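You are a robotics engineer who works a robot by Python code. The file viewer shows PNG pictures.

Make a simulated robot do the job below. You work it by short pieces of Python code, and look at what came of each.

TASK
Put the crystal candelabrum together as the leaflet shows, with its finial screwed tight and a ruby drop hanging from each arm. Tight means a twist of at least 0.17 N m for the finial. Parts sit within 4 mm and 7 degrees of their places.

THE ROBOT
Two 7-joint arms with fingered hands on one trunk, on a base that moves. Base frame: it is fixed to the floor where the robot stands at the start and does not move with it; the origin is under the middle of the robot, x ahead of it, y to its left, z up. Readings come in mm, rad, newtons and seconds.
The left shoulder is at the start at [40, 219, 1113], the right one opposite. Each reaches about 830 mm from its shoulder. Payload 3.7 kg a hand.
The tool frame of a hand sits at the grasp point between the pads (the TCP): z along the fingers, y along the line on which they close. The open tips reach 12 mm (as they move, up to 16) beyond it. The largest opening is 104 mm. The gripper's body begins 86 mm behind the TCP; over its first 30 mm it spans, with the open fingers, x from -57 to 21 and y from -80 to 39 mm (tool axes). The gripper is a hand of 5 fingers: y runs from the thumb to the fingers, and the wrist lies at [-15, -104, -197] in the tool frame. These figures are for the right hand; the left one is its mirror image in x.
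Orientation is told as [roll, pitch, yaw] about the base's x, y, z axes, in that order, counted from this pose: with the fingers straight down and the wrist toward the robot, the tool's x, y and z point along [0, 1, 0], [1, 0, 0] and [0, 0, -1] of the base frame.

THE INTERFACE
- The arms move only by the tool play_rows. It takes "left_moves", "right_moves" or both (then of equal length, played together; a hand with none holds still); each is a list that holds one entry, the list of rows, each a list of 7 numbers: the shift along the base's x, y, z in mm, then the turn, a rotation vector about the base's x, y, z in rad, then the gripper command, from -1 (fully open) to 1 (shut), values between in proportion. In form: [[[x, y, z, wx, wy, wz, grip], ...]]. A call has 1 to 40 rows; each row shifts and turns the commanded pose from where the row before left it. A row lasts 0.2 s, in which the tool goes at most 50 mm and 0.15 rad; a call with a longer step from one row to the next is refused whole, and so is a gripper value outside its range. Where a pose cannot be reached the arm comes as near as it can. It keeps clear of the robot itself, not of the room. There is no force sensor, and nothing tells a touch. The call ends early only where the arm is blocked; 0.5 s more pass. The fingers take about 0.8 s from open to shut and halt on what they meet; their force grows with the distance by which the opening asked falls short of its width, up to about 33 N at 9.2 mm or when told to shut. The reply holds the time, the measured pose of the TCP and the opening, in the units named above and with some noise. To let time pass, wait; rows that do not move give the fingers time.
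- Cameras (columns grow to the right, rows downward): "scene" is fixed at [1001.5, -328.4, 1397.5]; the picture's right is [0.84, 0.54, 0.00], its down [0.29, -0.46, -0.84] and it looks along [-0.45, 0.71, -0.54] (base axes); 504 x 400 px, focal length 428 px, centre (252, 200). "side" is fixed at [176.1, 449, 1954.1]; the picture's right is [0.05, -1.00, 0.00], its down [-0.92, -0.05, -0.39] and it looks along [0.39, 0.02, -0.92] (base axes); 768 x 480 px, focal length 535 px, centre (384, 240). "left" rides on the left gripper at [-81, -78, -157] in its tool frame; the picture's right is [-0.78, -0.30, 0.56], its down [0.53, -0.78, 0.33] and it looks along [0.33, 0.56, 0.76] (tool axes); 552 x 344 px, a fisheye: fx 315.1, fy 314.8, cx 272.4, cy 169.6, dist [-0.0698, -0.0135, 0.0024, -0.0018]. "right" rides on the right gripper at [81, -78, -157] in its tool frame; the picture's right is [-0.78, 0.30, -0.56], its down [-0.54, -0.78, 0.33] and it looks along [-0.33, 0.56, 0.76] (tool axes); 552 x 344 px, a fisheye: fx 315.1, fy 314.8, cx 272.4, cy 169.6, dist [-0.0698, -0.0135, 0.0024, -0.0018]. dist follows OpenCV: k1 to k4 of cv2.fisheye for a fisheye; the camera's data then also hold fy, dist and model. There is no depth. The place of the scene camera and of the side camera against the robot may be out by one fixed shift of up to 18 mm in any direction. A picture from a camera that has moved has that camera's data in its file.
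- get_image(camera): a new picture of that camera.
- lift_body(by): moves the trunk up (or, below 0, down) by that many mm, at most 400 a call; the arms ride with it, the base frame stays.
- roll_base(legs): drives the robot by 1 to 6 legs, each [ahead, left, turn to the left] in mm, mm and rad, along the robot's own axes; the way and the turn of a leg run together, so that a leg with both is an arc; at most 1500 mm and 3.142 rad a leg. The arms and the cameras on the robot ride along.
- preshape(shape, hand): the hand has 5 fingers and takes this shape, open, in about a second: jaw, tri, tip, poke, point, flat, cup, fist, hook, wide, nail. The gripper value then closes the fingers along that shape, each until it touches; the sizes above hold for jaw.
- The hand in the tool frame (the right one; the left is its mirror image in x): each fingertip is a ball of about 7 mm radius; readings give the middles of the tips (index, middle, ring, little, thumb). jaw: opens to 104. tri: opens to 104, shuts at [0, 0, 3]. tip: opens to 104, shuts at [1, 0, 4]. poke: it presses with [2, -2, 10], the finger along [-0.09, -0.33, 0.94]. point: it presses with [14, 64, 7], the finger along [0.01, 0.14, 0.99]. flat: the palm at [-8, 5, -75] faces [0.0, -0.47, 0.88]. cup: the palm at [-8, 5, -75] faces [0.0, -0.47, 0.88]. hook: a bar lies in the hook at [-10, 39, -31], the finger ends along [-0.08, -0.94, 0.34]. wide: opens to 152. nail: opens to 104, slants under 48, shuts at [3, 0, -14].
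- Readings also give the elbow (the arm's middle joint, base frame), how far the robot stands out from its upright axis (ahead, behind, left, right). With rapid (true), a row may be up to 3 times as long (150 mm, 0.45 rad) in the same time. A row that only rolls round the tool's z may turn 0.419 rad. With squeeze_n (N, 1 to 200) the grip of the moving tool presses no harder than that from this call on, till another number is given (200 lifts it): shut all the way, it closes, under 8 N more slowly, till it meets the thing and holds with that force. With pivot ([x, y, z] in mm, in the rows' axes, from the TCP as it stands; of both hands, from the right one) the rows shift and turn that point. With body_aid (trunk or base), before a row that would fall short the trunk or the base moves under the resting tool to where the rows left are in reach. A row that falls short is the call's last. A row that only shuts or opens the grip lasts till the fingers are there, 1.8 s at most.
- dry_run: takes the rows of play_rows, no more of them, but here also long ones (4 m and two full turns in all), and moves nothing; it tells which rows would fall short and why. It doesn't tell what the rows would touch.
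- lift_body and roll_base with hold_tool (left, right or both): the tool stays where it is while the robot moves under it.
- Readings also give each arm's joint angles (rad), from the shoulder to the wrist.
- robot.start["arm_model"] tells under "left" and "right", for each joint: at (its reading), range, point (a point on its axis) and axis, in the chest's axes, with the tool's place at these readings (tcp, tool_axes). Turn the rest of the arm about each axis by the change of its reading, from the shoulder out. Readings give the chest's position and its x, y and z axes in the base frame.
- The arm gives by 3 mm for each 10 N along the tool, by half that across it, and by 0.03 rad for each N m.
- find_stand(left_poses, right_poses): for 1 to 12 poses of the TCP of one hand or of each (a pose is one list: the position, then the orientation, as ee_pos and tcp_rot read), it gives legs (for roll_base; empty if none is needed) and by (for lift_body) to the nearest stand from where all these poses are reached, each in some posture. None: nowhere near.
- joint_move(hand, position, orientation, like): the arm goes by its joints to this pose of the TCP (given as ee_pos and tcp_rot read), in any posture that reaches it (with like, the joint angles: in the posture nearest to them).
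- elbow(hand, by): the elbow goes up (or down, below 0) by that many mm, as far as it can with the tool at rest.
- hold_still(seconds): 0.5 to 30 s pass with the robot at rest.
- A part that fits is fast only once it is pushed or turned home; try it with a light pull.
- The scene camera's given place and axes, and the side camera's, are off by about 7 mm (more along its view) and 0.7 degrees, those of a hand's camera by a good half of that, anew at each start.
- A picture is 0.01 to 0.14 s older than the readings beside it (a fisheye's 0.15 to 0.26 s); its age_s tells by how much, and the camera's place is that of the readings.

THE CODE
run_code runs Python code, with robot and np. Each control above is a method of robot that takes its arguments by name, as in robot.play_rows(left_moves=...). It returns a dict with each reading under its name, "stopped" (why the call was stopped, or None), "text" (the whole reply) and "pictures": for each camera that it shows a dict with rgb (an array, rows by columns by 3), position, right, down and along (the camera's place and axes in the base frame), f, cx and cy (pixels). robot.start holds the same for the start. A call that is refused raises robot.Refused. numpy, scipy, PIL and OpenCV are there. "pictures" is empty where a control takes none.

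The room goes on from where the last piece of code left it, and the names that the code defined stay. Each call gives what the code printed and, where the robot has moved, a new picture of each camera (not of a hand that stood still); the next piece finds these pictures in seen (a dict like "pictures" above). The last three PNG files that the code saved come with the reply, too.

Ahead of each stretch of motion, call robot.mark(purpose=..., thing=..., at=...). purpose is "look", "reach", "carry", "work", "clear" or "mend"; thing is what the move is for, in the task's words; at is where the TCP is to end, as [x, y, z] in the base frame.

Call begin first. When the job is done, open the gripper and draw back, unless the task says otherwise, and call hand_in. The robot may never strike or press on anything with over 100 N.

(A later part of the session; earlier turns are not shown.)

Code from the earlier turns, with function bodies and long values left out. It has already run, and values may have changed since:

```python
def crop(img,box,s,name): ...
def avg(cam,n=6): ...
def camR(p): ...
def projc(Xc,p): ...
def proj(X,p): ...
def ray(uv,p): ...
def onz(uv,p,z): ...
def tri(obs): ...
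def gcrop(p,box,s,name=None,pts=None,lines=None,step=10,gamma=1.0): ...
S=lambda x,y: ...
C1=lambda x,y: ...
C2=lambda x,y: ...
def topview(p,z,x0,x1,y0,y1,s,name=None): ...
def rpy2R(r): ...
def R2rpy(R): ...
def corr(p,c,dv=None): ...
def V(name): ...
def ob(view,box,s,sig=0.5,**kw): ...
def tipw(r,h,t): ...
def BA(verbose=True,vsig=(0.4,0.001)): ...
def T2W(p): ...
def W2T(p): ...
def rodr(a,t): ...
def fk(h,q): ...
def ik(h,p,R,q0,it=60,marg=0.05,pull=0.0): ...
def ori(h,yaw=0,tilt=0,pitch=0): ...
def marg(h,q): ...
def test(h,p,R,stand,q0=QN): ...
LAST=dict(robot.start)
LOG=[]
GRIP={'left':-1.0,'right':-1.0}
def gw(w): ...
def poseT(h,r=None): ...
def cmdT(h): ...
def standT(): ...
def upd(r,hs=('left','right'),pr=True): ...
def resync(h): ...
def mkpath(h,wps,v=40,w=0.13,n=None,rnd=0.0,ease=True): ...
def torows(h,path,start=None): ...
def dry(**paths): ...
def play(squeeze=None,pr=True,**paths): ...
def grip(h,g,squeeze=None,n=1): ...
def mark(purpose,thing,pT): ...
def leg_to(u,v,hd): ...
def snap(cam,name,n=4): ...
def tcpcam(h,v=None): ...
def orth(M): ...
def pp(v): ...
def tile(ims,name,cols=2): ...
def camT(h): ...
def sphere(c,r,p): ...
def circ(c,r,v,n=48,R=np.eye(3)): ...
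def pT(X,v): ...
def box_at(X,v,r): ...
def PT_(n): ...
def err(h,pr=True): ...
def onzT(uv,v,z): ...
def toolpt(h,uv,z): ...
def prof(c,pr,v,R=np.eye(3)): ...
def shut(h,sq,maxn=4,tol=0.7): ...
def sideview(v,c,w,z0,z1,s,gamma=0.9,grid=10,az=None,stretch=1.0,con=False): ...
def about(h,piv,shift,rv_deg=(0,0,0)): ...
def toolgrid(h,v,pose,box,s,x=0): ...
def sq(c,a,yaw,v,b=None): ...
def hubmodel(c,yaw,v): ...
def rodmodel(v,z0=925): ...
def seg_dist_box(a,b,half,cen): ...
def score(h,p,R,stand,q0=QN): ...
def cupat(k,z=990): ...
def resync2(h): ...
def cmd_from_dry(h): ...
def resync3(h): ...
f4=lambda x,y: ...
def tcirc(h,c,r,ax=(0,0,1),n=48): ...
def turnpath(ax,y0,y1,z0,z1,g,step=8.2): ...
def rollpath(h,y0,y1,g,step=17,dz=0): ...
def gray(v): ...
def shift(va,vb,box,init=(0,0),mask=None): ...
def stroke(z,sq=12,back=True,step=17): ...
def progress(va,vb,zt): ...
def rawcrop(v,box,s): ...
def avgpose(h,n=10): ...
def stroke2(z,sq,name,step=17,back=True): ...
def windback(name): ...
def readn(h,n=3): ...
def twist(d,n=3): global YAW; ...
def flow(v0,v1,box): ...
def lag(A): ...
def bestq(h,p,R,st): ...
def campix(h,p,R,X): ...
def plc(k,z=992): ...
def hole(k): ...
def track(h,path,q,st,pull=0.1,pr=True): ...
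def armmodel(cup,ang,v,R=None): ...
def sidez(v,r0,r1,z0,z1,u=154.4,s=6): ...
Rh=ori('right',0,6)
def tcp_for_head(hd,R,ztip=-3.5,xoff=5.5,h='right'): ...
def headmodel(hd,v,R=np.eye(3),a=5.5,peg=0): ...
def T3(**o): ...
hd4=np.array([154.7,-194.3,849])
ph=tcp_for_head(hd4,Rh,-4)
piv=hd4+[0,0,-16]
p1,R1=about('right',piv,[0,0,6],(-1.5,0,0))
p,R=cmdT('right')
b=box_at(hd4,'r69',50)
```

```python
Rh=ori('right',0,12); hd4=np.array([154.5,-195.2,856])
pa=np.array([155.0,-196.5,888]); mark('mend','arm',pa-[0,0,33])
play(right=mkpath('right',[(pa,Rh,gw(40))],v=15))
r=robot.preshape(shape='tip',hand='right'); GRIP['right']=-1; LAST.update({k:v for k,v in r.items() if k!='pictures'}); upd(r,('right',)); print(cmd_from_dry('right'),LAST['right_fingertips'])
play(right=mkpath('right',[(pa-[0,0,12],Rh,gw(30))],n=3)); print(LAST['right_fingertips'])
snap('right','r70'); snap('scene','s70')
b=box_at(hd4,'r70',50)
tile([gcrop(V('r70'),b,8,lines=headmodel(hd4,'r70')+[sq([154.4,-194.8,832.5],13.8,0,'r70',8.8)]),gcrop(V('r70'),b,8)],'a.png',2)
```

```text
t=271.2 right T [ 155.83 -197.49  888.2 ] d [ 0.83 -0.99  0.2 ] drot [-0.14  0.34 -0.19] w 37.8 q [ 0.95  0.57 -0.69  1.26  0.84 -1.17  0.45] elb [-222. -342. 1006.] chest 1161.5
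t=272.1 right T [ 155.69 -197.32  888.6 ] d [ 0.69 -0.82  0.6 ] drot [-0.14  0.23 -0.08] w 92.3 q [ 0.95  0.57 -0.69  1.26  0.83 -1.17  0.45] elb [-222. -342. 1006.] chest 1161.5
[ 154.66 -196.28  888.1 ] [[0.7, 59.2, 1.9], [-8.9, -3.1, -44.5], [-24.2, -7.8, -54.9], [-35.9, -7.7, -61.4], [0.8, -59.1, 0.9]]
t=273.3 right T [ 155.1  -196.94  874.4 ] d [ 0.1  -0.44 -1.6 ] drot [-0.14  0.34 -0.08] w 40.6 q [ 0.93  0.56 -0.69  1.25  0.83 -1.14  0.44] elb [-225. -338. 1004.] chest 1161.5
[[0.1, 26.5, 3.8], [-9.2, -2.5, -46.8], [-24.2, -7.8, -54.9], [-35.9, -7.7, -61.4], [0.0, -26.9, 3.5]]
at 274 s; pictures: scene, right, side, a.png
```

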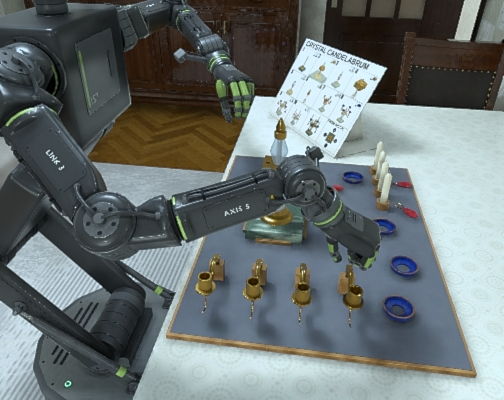

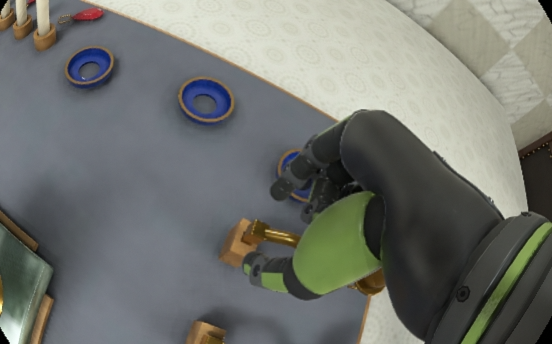

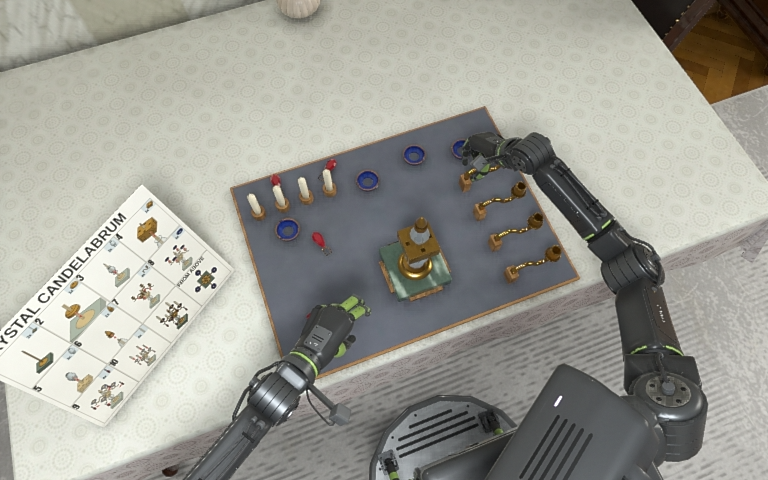

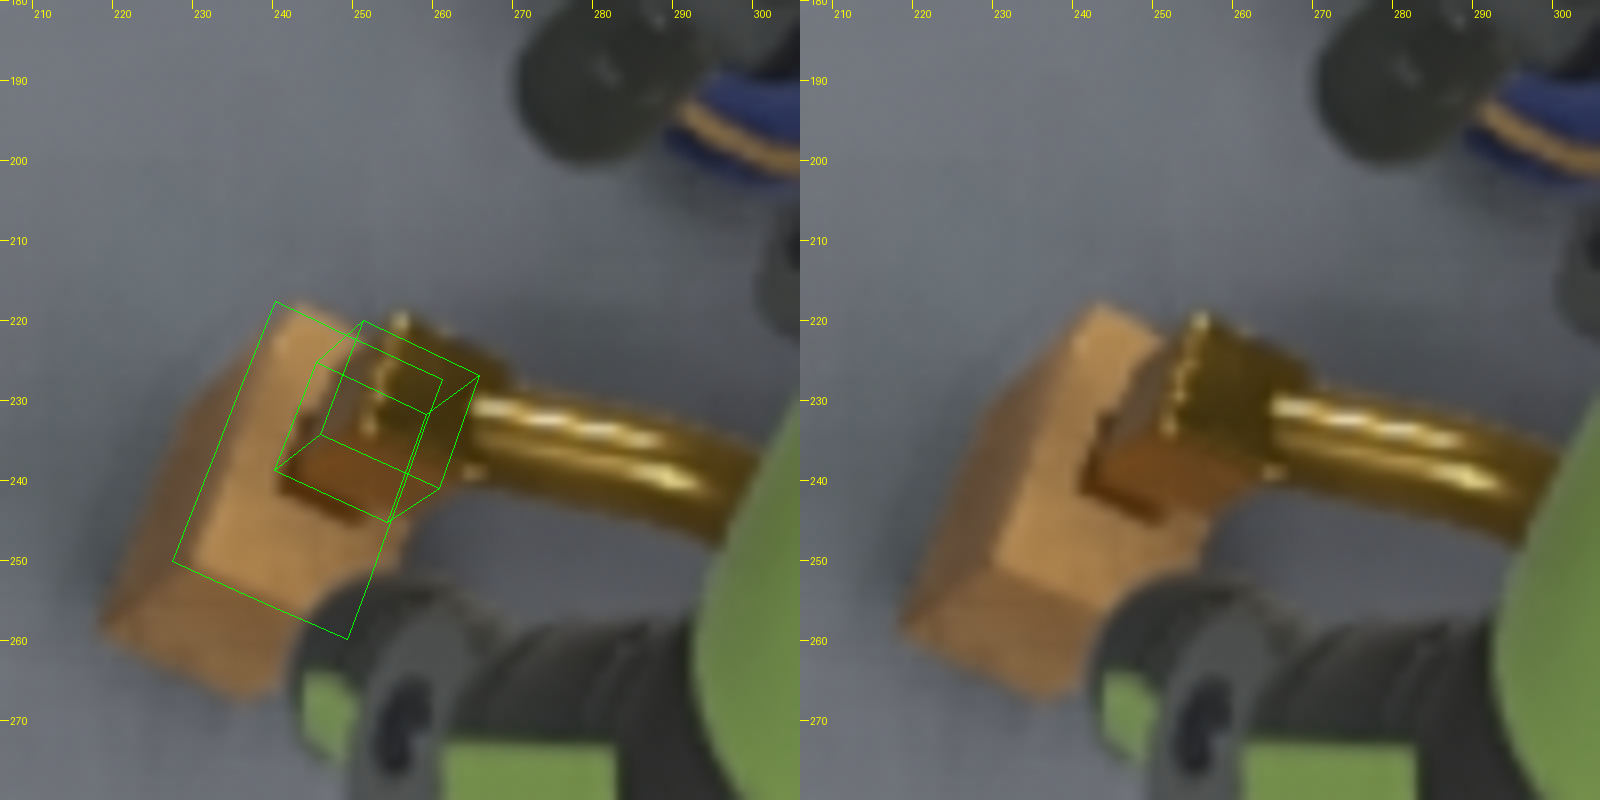

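```python
def relT(h,uv,dz):
    "offset from the TCP, in table axes, of the point seen at uv that lies dz above the TCP"
    R=cmdT(h)[1]; ct=camT(h); d=R@ray(uv,ct); c=R@ct['position']; return c+d*(dz-c[2])/d[2]
for dz in (-17.5,-18.5,-19.5): print(relT('right',(260.3,230.3),dz))
print('stand B',relT('right',(230,250.3),832.5-875.2)+cmdT('right')[0])
hdc=cmdT('right')[0]+relT('right',(260.3,230.3),-18.5); print(hdc)
ph=hdc+[0,-0.3,-6]-Rh@np.array([0.3,0,3.8]); print(ph)
play(right=mkpath('right',[(ph,Rh,gw(18))],v=8))
shut('right',30); snap('right','r71'); snap('scene','s71')
piv=hdc+[0,0,-26]
p1,R1=about('right',piv,[0,0,0],(-3,0,0)); mark('carry','arm',hole('F')+[0,0,13])
play(right=mkpath('right',[(p1,R1,1)],n=3)); print(LAST['right_fingertips'])
snap('right','r72'); snap('scene','s72')
tile([gcrop(V(v),(215,170,385,320),5) for v in ('r71','r72')],'a.png',2)
tile([rawcrop(v,(330,255,372,335),10) for v in ('s70','s71','s72')],'c.png',3)
```

```text
[  0.56   0.38 -17.5 ]
[  0.98   0.14 -18.5 ]
[  1.4  -0.1 -19.5]
stand B [ 141.75 -186.44  833.3 ]
[ 155.98 -196.36  857.5 ]
[ 155.98 -197.74  855.15]
t=275.0 right T [ 154.94 -196.32  854.3 ] d [-1.04  1.43 -0.85] drot [-0.14  0.34 -0.08] w 16.0 q [ 0.91  0.55 -0.7   1.23  0.82 -1.1   0.43] elb [-230. -337.  993.] chest 1161.4
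widths [5.2, 5.2] [[1.1, 10.0, 4.3], [-8.2, -3.1, -57.9], [-25.5, -4.9, -64.6], [-36.1, -5.5, -70.1], [1.2, -10.4, 2.2]]
t=277.2 right T [ 155.75 -197.68  854.2 ] d [-0.23  0.07 -0.95] drot [-0.14  0.23 -0.19] w 5.2 q [ 0.9   0.56 -0.7   1.23  0.82 -1.09  0.43] elb [-226. -336.  994.] chest 1161.4
t=278.6 right T [ 155.59 -197.06  854.4 ] d [-0.39 -0.55 -0.79] drot [ 0.22 -0.11  0.04] w 5.3 q [ 0.91  0.55 -0.72  1.24  0.77 -1.11  0.45] elb [-228. -336.  998.] chest 1161.5
[[1.1, 10.0, 4.3], [-7.5, -2.2, -58.0], [-25.5, -4.9, -64.6], [-36.1, -5.5, -70.1], [-0.5, -8.9, 1.7]]
at 279 s; pictures: scene, right, side, a.png, c.png
```

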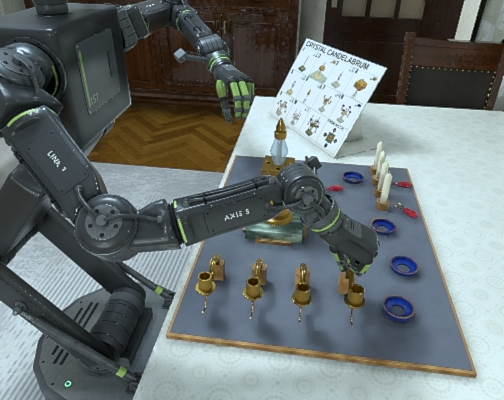

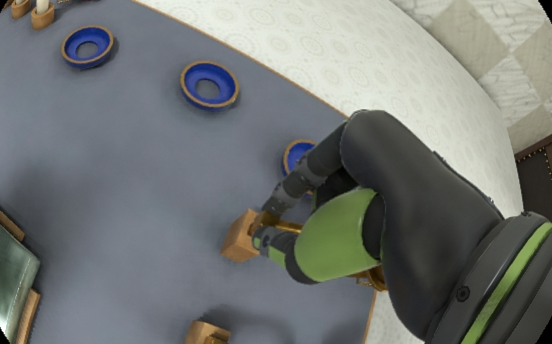

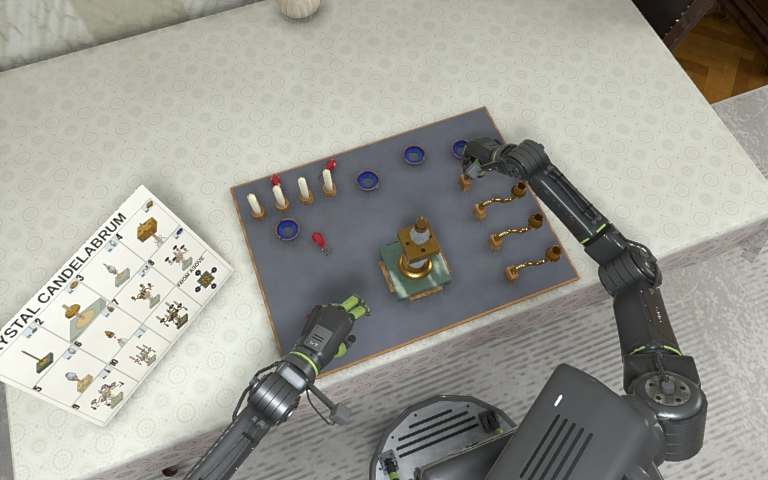

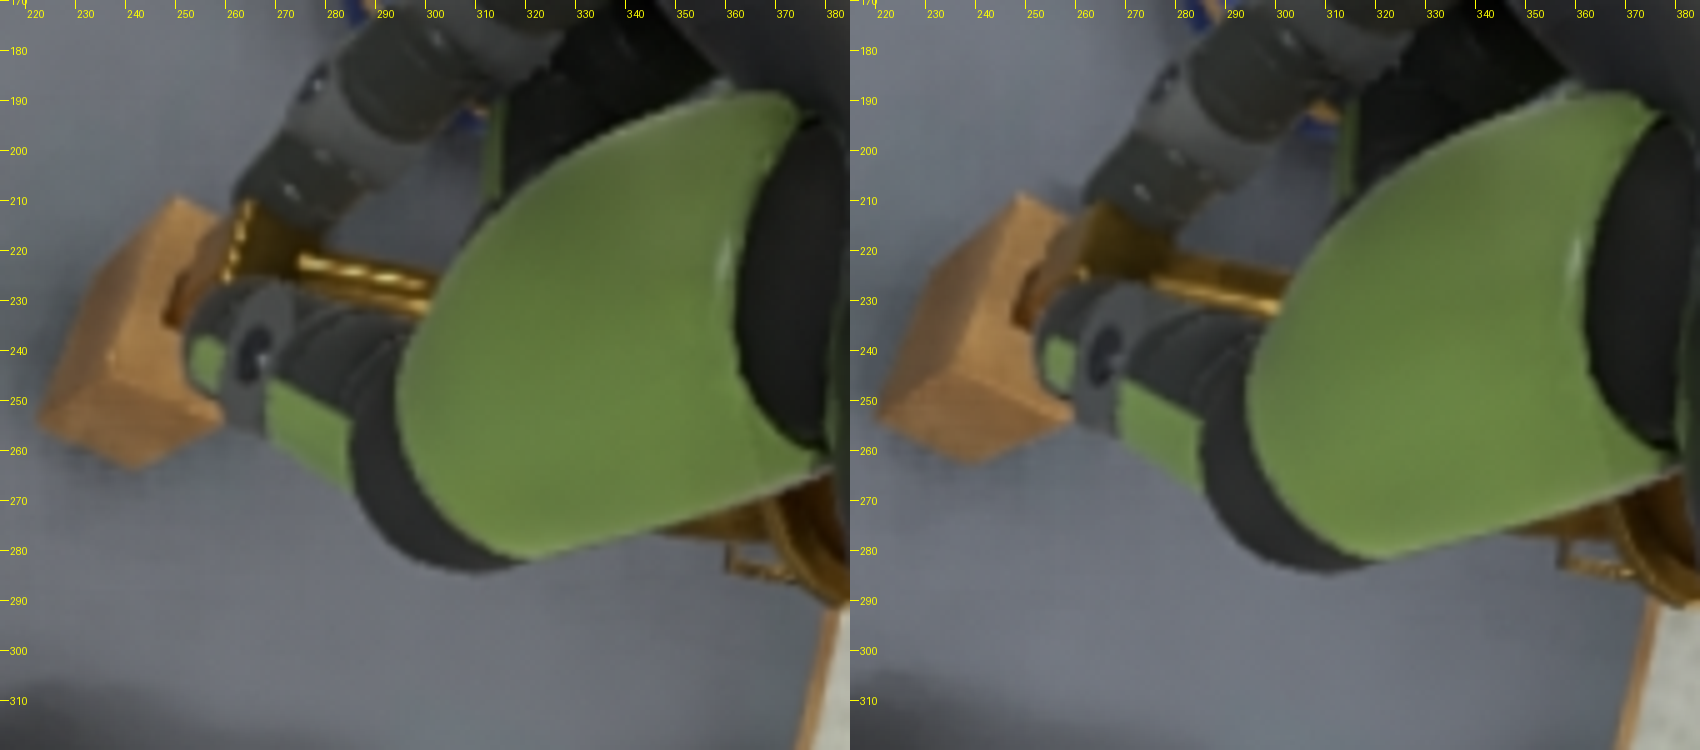

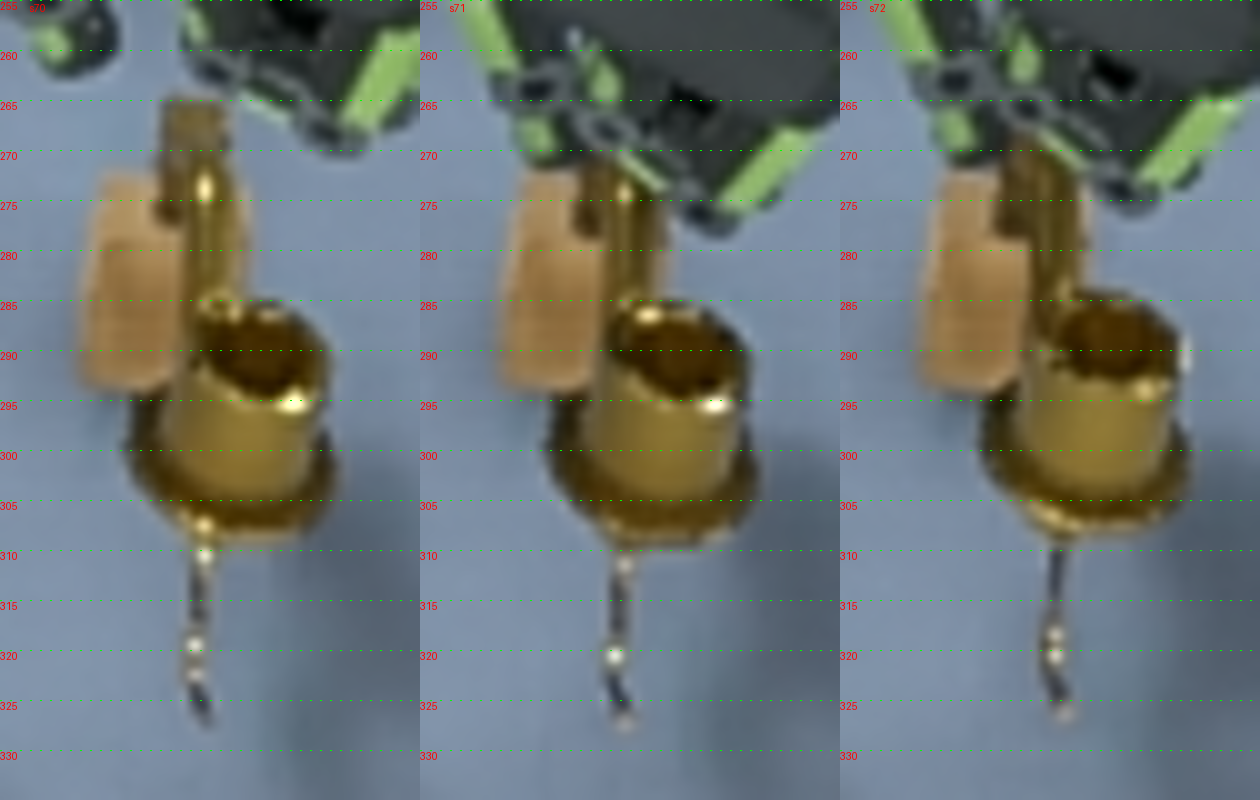

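```python
p,R=cmdT('right')
play(right=mkpath('right',[(p+[0,-0.8,5],R,1)],n=3)); print(LAST['right_fingertips'])
snap('right','r73'); snap('scene','s73')
tile([gcrop(V(v),(215,190,395,320),5) for v in ('r72','r73')],'a.png',2)
tile([rawcrop(v,(330,255,372,335),10) for v in ('s71','s72','s73')],'c.png',3)
for a,b in [('r71','r72'),('r72','r73')]: print(flow(a,b,(352,276,384,296)),flow(a,b,(280,216,298,236)))
```

```text
t=279.6 right T [ 155.81 -195.62  859.1 ] d [-0.17  1.69 -1.09] drot [0.22 0.   0.04] w 5.2 q [ 0.92  0.55 -0.72  1.25  0.78 -1.13  0.45] elb [-225. -337.  999.] chest 1160.3
[[1.1, 10.0, 4.3], [-7.5, -2.2, -58.0], [-25.5, -4.9, -64.6], [-36.1, -5.5, -70.1], [0.5, -9.8, 1.8]]
(array([-3.29, -0.95], dtype=float32), 0.888) None
(array([ 0.49, -2.72], dtype=float32), 0.95) (array([0.06, 0.02], dtype=float32), 0.973)
at 280 s; pictures: scene, right, side, a.png, c.png
```

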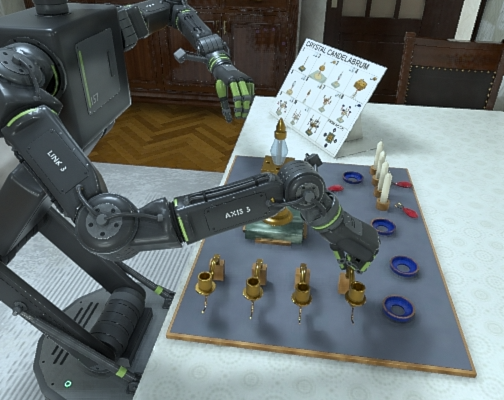

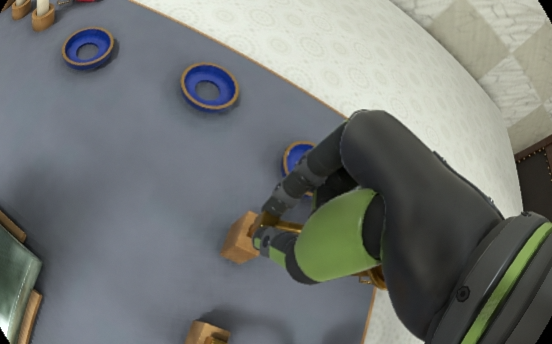

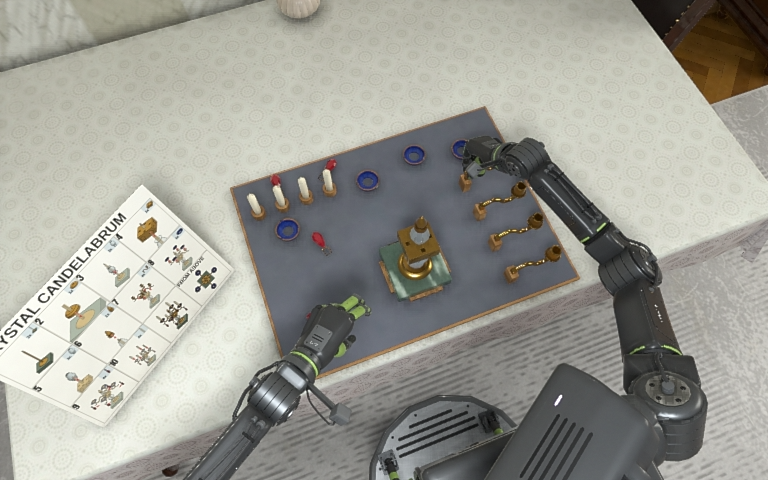

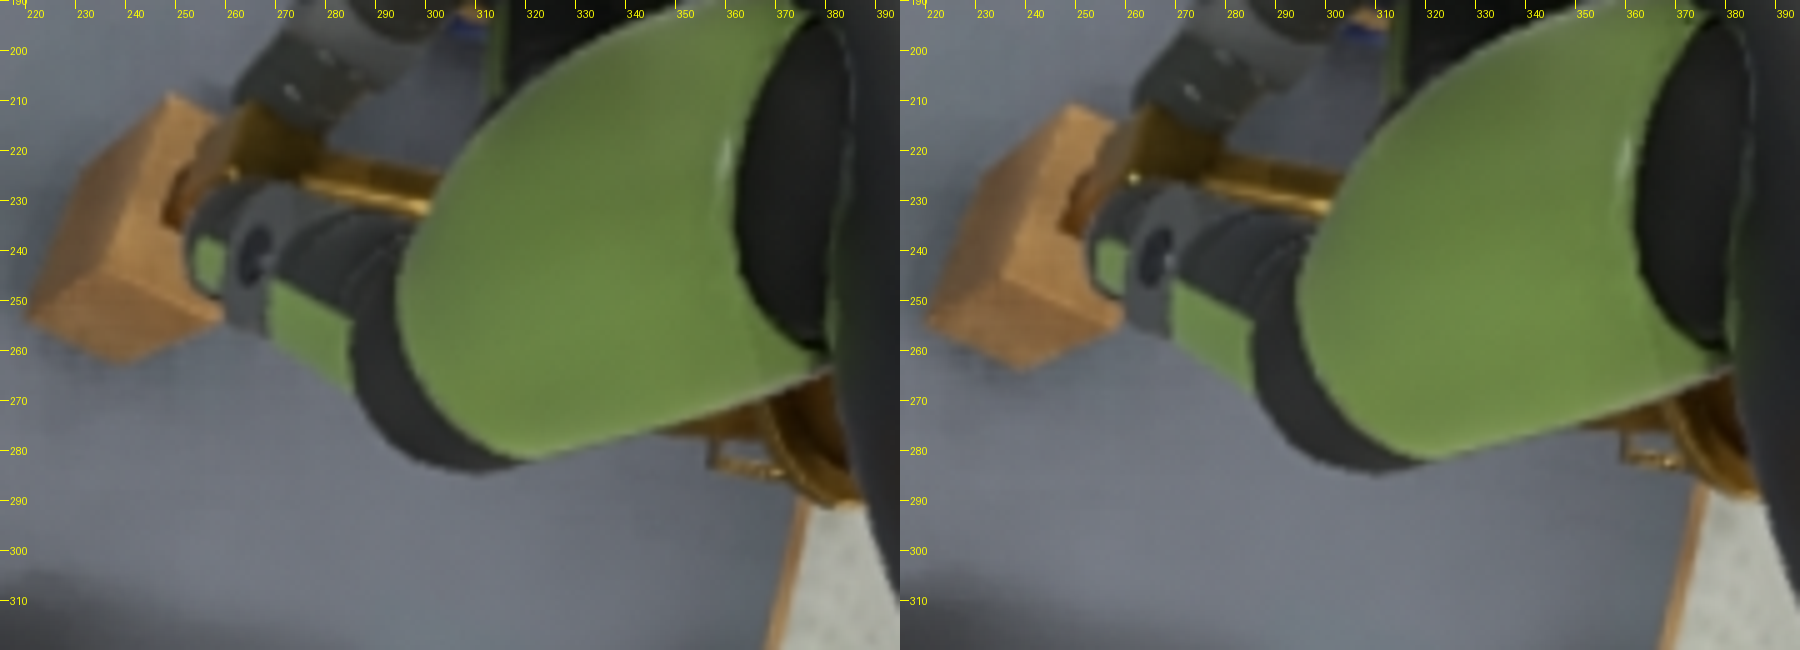

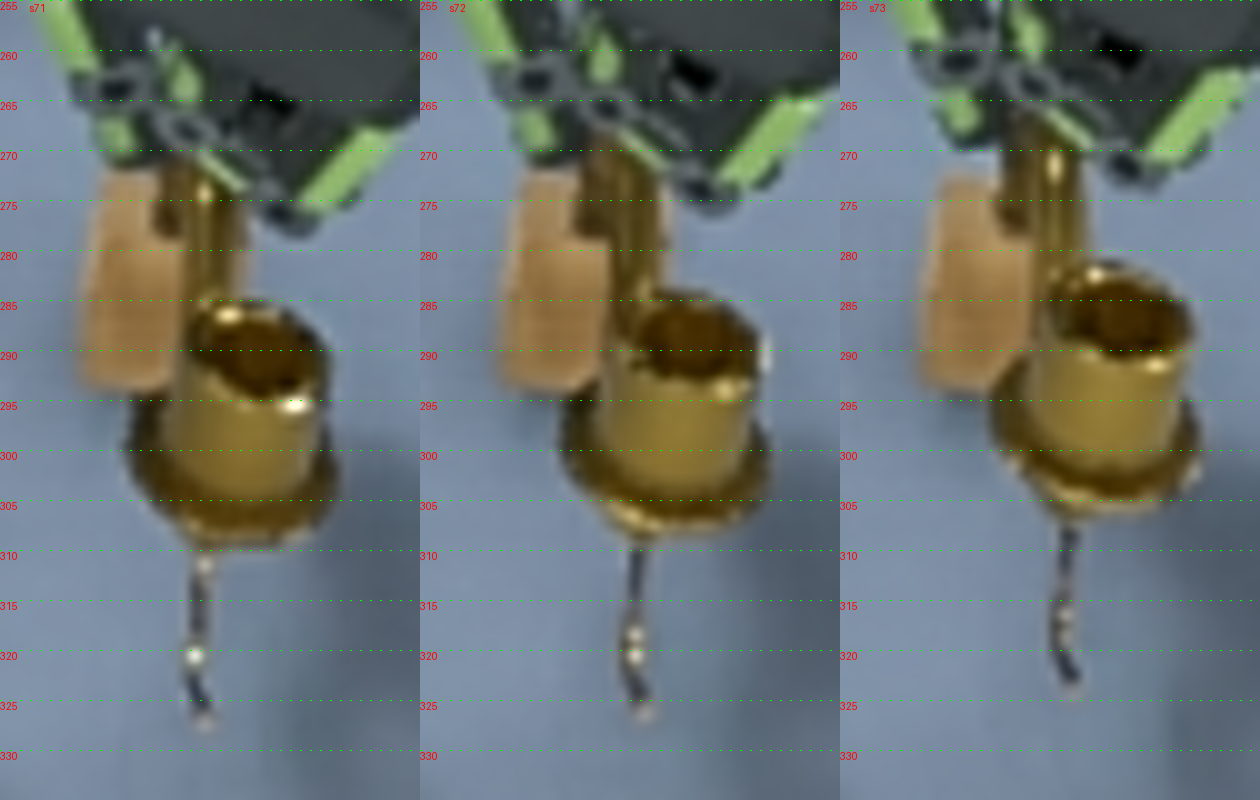

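```python
prev='r73'; names=[]
for i,nm in enumerate(['74','75']):
    p,R=cmdT('right'); play(right=mkpath('right',[(p+[0,-0.5,5],R,1)],n=2)); print(LAST['right_fingertips'][0],LAST['right_fingertips'][4])
    snap('right','r'+nm); snap('scene','s'+nm); names.append(nm); f=flow(prev,'r'+nm,(352,272,384,296)); print(f); prev='r'+nm
    if f is None or f[0][0]<-3: break
tile([gcrop(V('r'+v),(215,190,395,320),5) for v in names],'a.png',2)
tile([rawcrop('s'+v,(330,250,372,335),10) for v in ['73']+names],'c.png',3)
```

```text
t=280.2 right T [ 155.91 -197.31  864.8 ] d [-0.07  0.49 -0.39] drot [0.17 0.17 0.09] w 5.2 q [ 0.93  0.55 -0.71  1.25  0.78 -1.13  0.45] elb [-224. -337. 1002.] chest 1160.3
[1.1, 10.0, 4.3] [1.7, -9.9, 2.9]
(array([-3.39,  1.13], dtype=float32), 0.922)
at 280 s; pictures: scene, right, side, a.png, c.png
```

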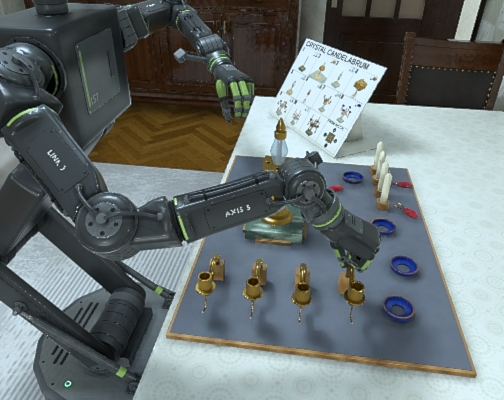

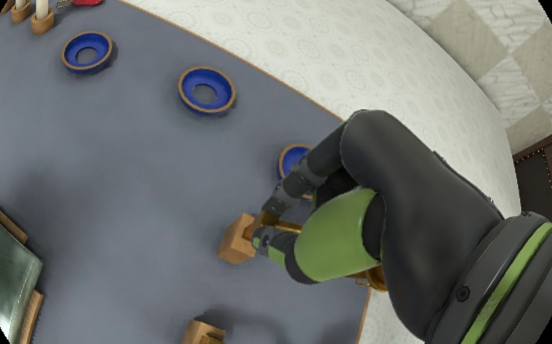

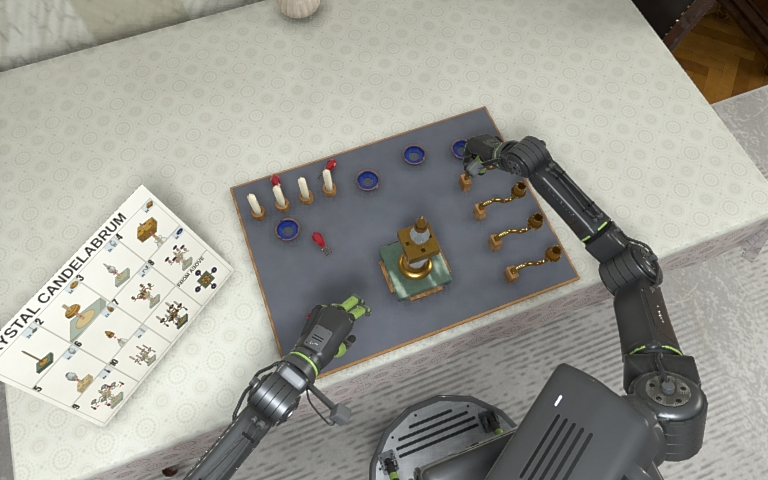

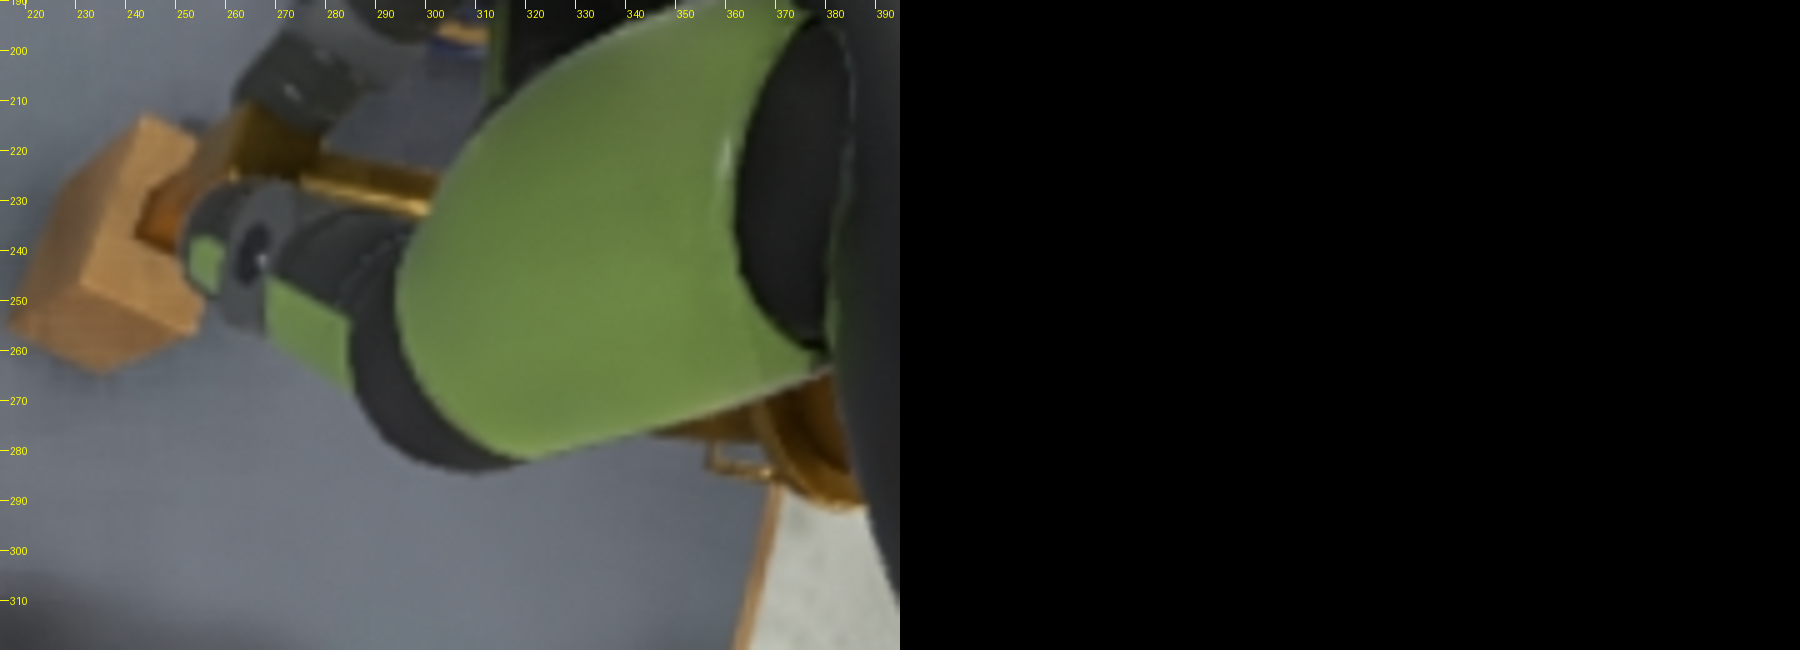

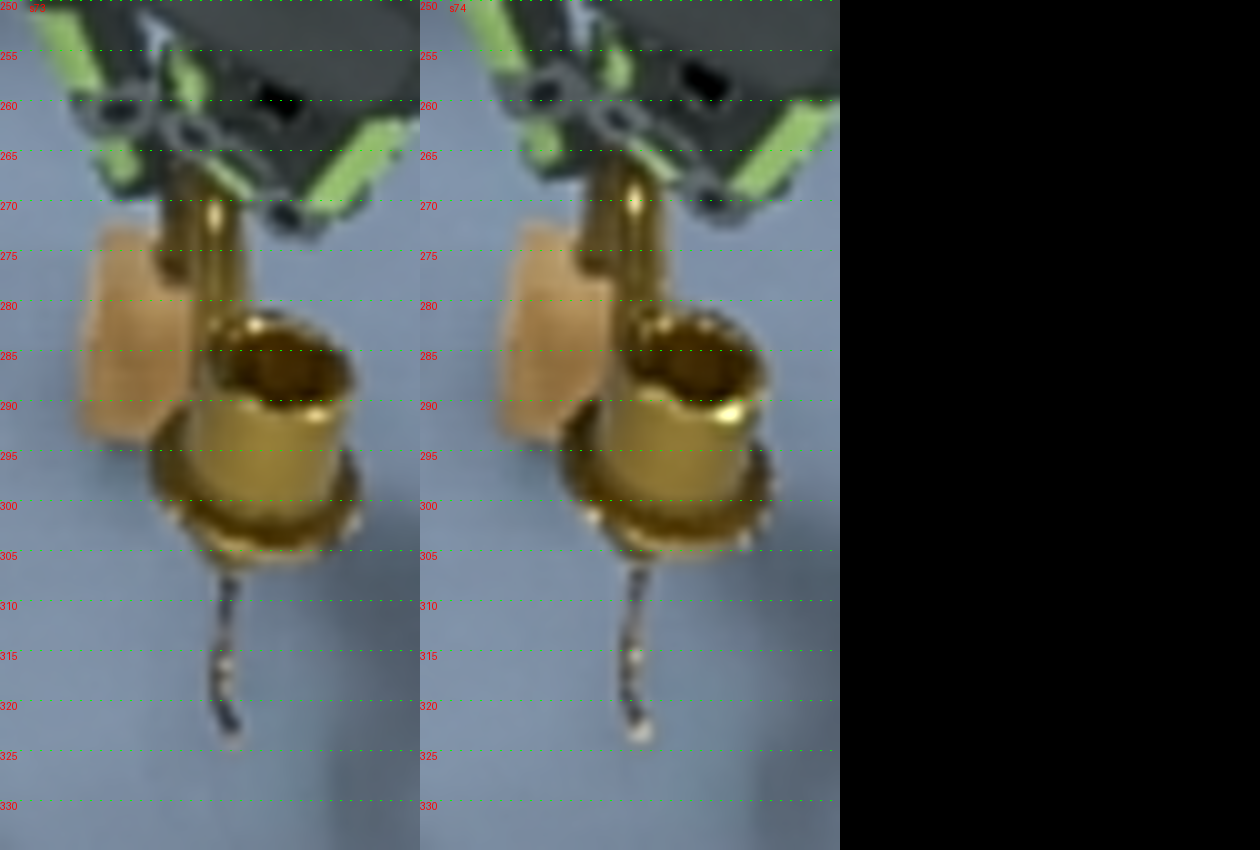

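```python
p,R=cmdT('right'); piv=p+R@[1,0,3.5]
p1,R1=about('right',piv,[0,0,0],(-3.5,0,0))
play(right=mkpath('right',[(p1,R1,1)],n=2)); print(LAST['right_fingertips'][0],LAST['right_fingertips'][4])
snap('right','r75'); snap('scene','s75'); print(flow('r74','r75',(352,272,384,296)))
tile([gcrop(V('r'+v),(215,190,395,320),5) for v in ('74','75')],'a.png',2)
tile([rawcrop('s'+v,(330,250,372,335),10) for v in ['73','74','75']],'c.png',3)
```

```text
t=280.9 right T [ 156.22 -198.33  865.1 ] d [ 0.24 -0.73 -0.18] drot [0.   0.11 0.09] w 5.2 q [ 0.95  0.54 -0.74  1.26  0.72 -1.17  0.47] elb [-219. -335. 1001.] chest 1160.3
[1.1, 10.0, 4.3] [1.7, -9.9, 2.9]
(array([-4.44,  1.28], dtype=float32), 0.898)
at 281 s; pictures: scene, right, side, a.png, c.png
```

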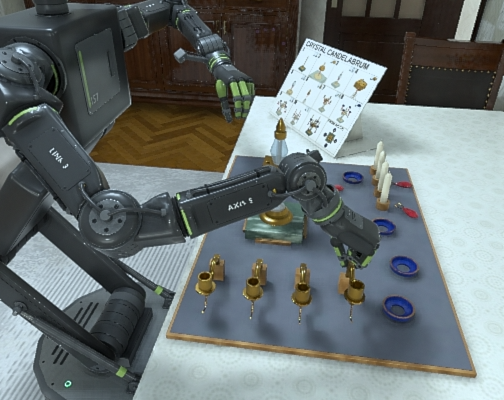

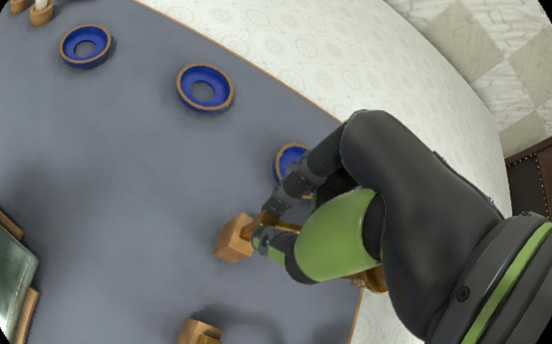

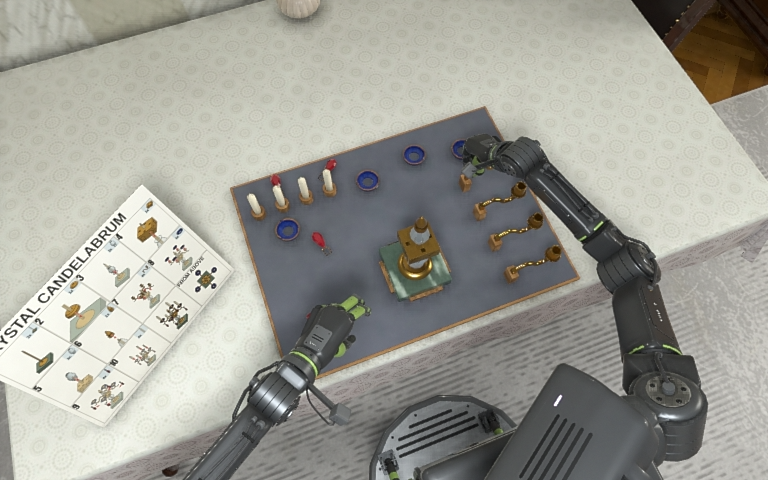

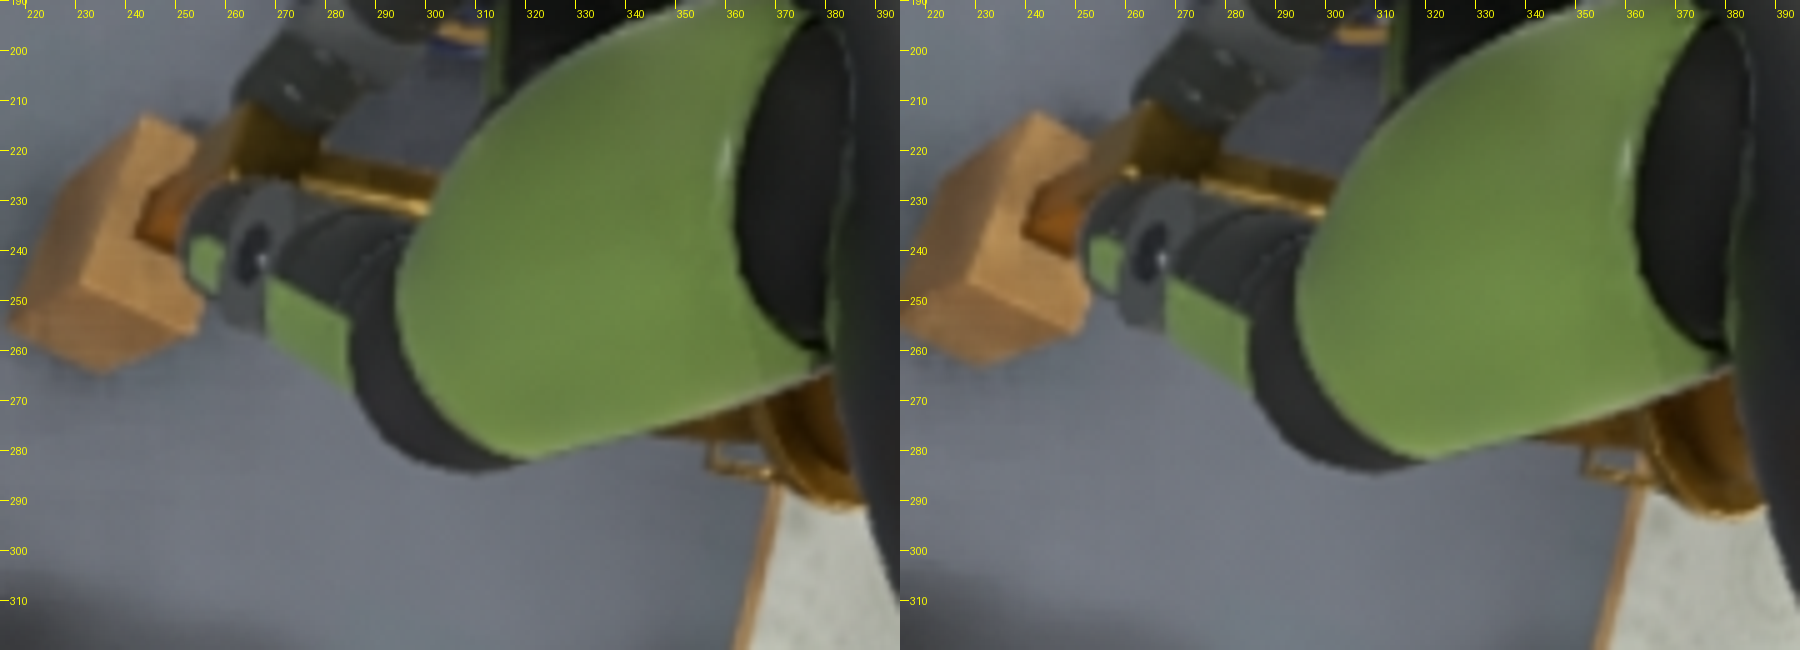

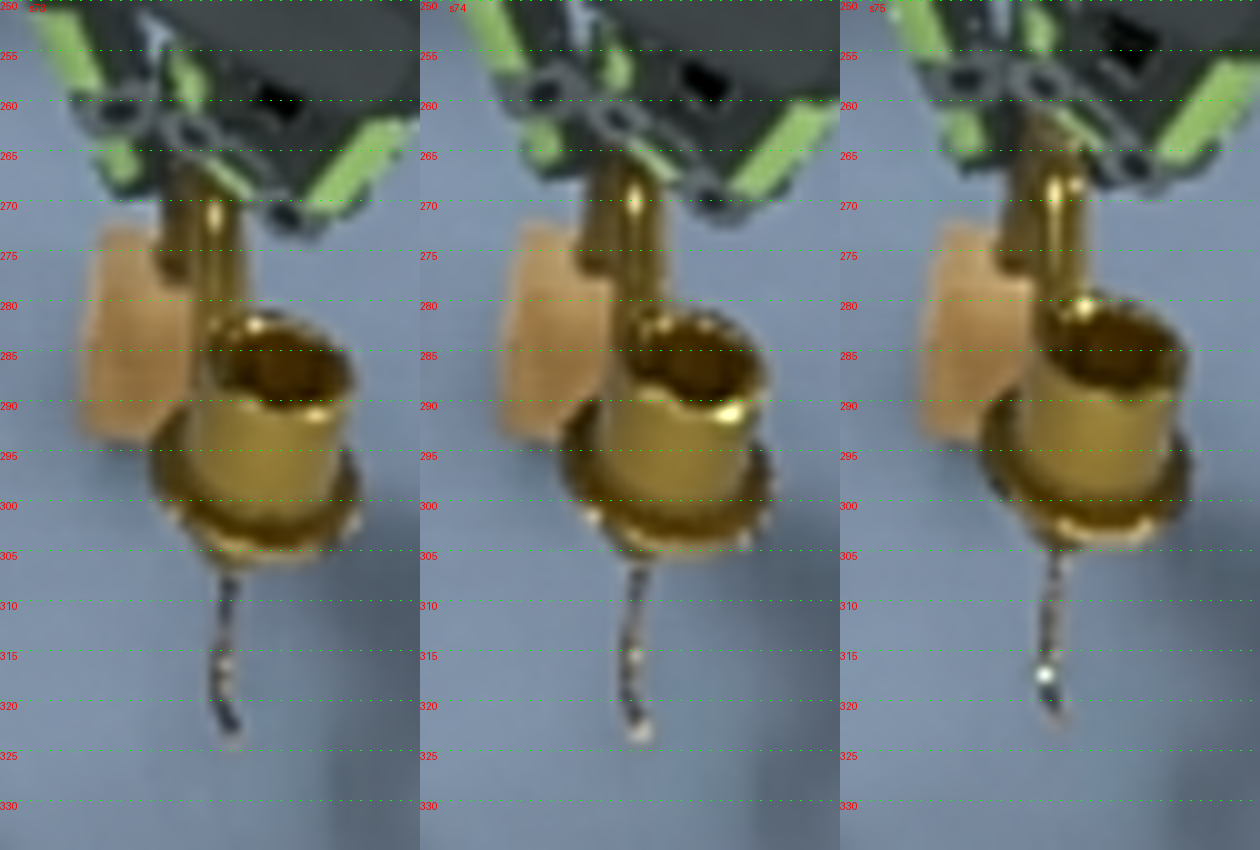

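```python
def tooly(h,uv,y):
    ct=camT(h); d=ray(uv,ct); return ct['position']+d*(y-ct['position'][1])/d[1]
print('corner -u+v',tooly('right',(259.5,226),-5.5),'corner +u+v',tooly('right',(263.5,210),5.5))
p,R=cmdT('right'); print(p)
pd=np.array([155.3,-196.2,848.5]); mark('mend','arm',pd)
play(right=mkpath('right',[(pd,ori('right',0,6),1)],v=5)); print(LAST['right_fingertips'][0],LAST['right_fingertips'][4]); err('right')
snap('right','r76'); snap('scene','s76')
tile([gcrop(V('r'+v),(225,190,305,270),10,step=5) for v in ('71','76')],'a.png',2)
tile([rawcrop('s'+v,(330,250,372,335),10) for v in ['66','75','76']],'c.png',3)
```

```text
corner -u+v [ 6.92 -5.5  -0.91] corner +u+v [ 7.84  5.5  -0.35]
[ 155.98 -197.6   865.28]
t=282.4 right T [ 156.19 -196.23  849.2 ] d [ 0.89 -0.03  0.7 ] drot [ 0.02  0.06 -0.13] w 5.2 q [ 0.92  0.53 -0.74  1.24  0.72 -1.13  0.46] elb [-224. -331.  994.] chest 1161.0
[1.1, 10.0, 4.3] [1.7, -9.9, 2.9]
right cam-based TCP [ 155.56 -197.34  848.75] err [ 0.26 -1.14  0.25] [0.02 0.05 0.01]
at 282 s; pictures: scene, right, side, a.png, c.png
```

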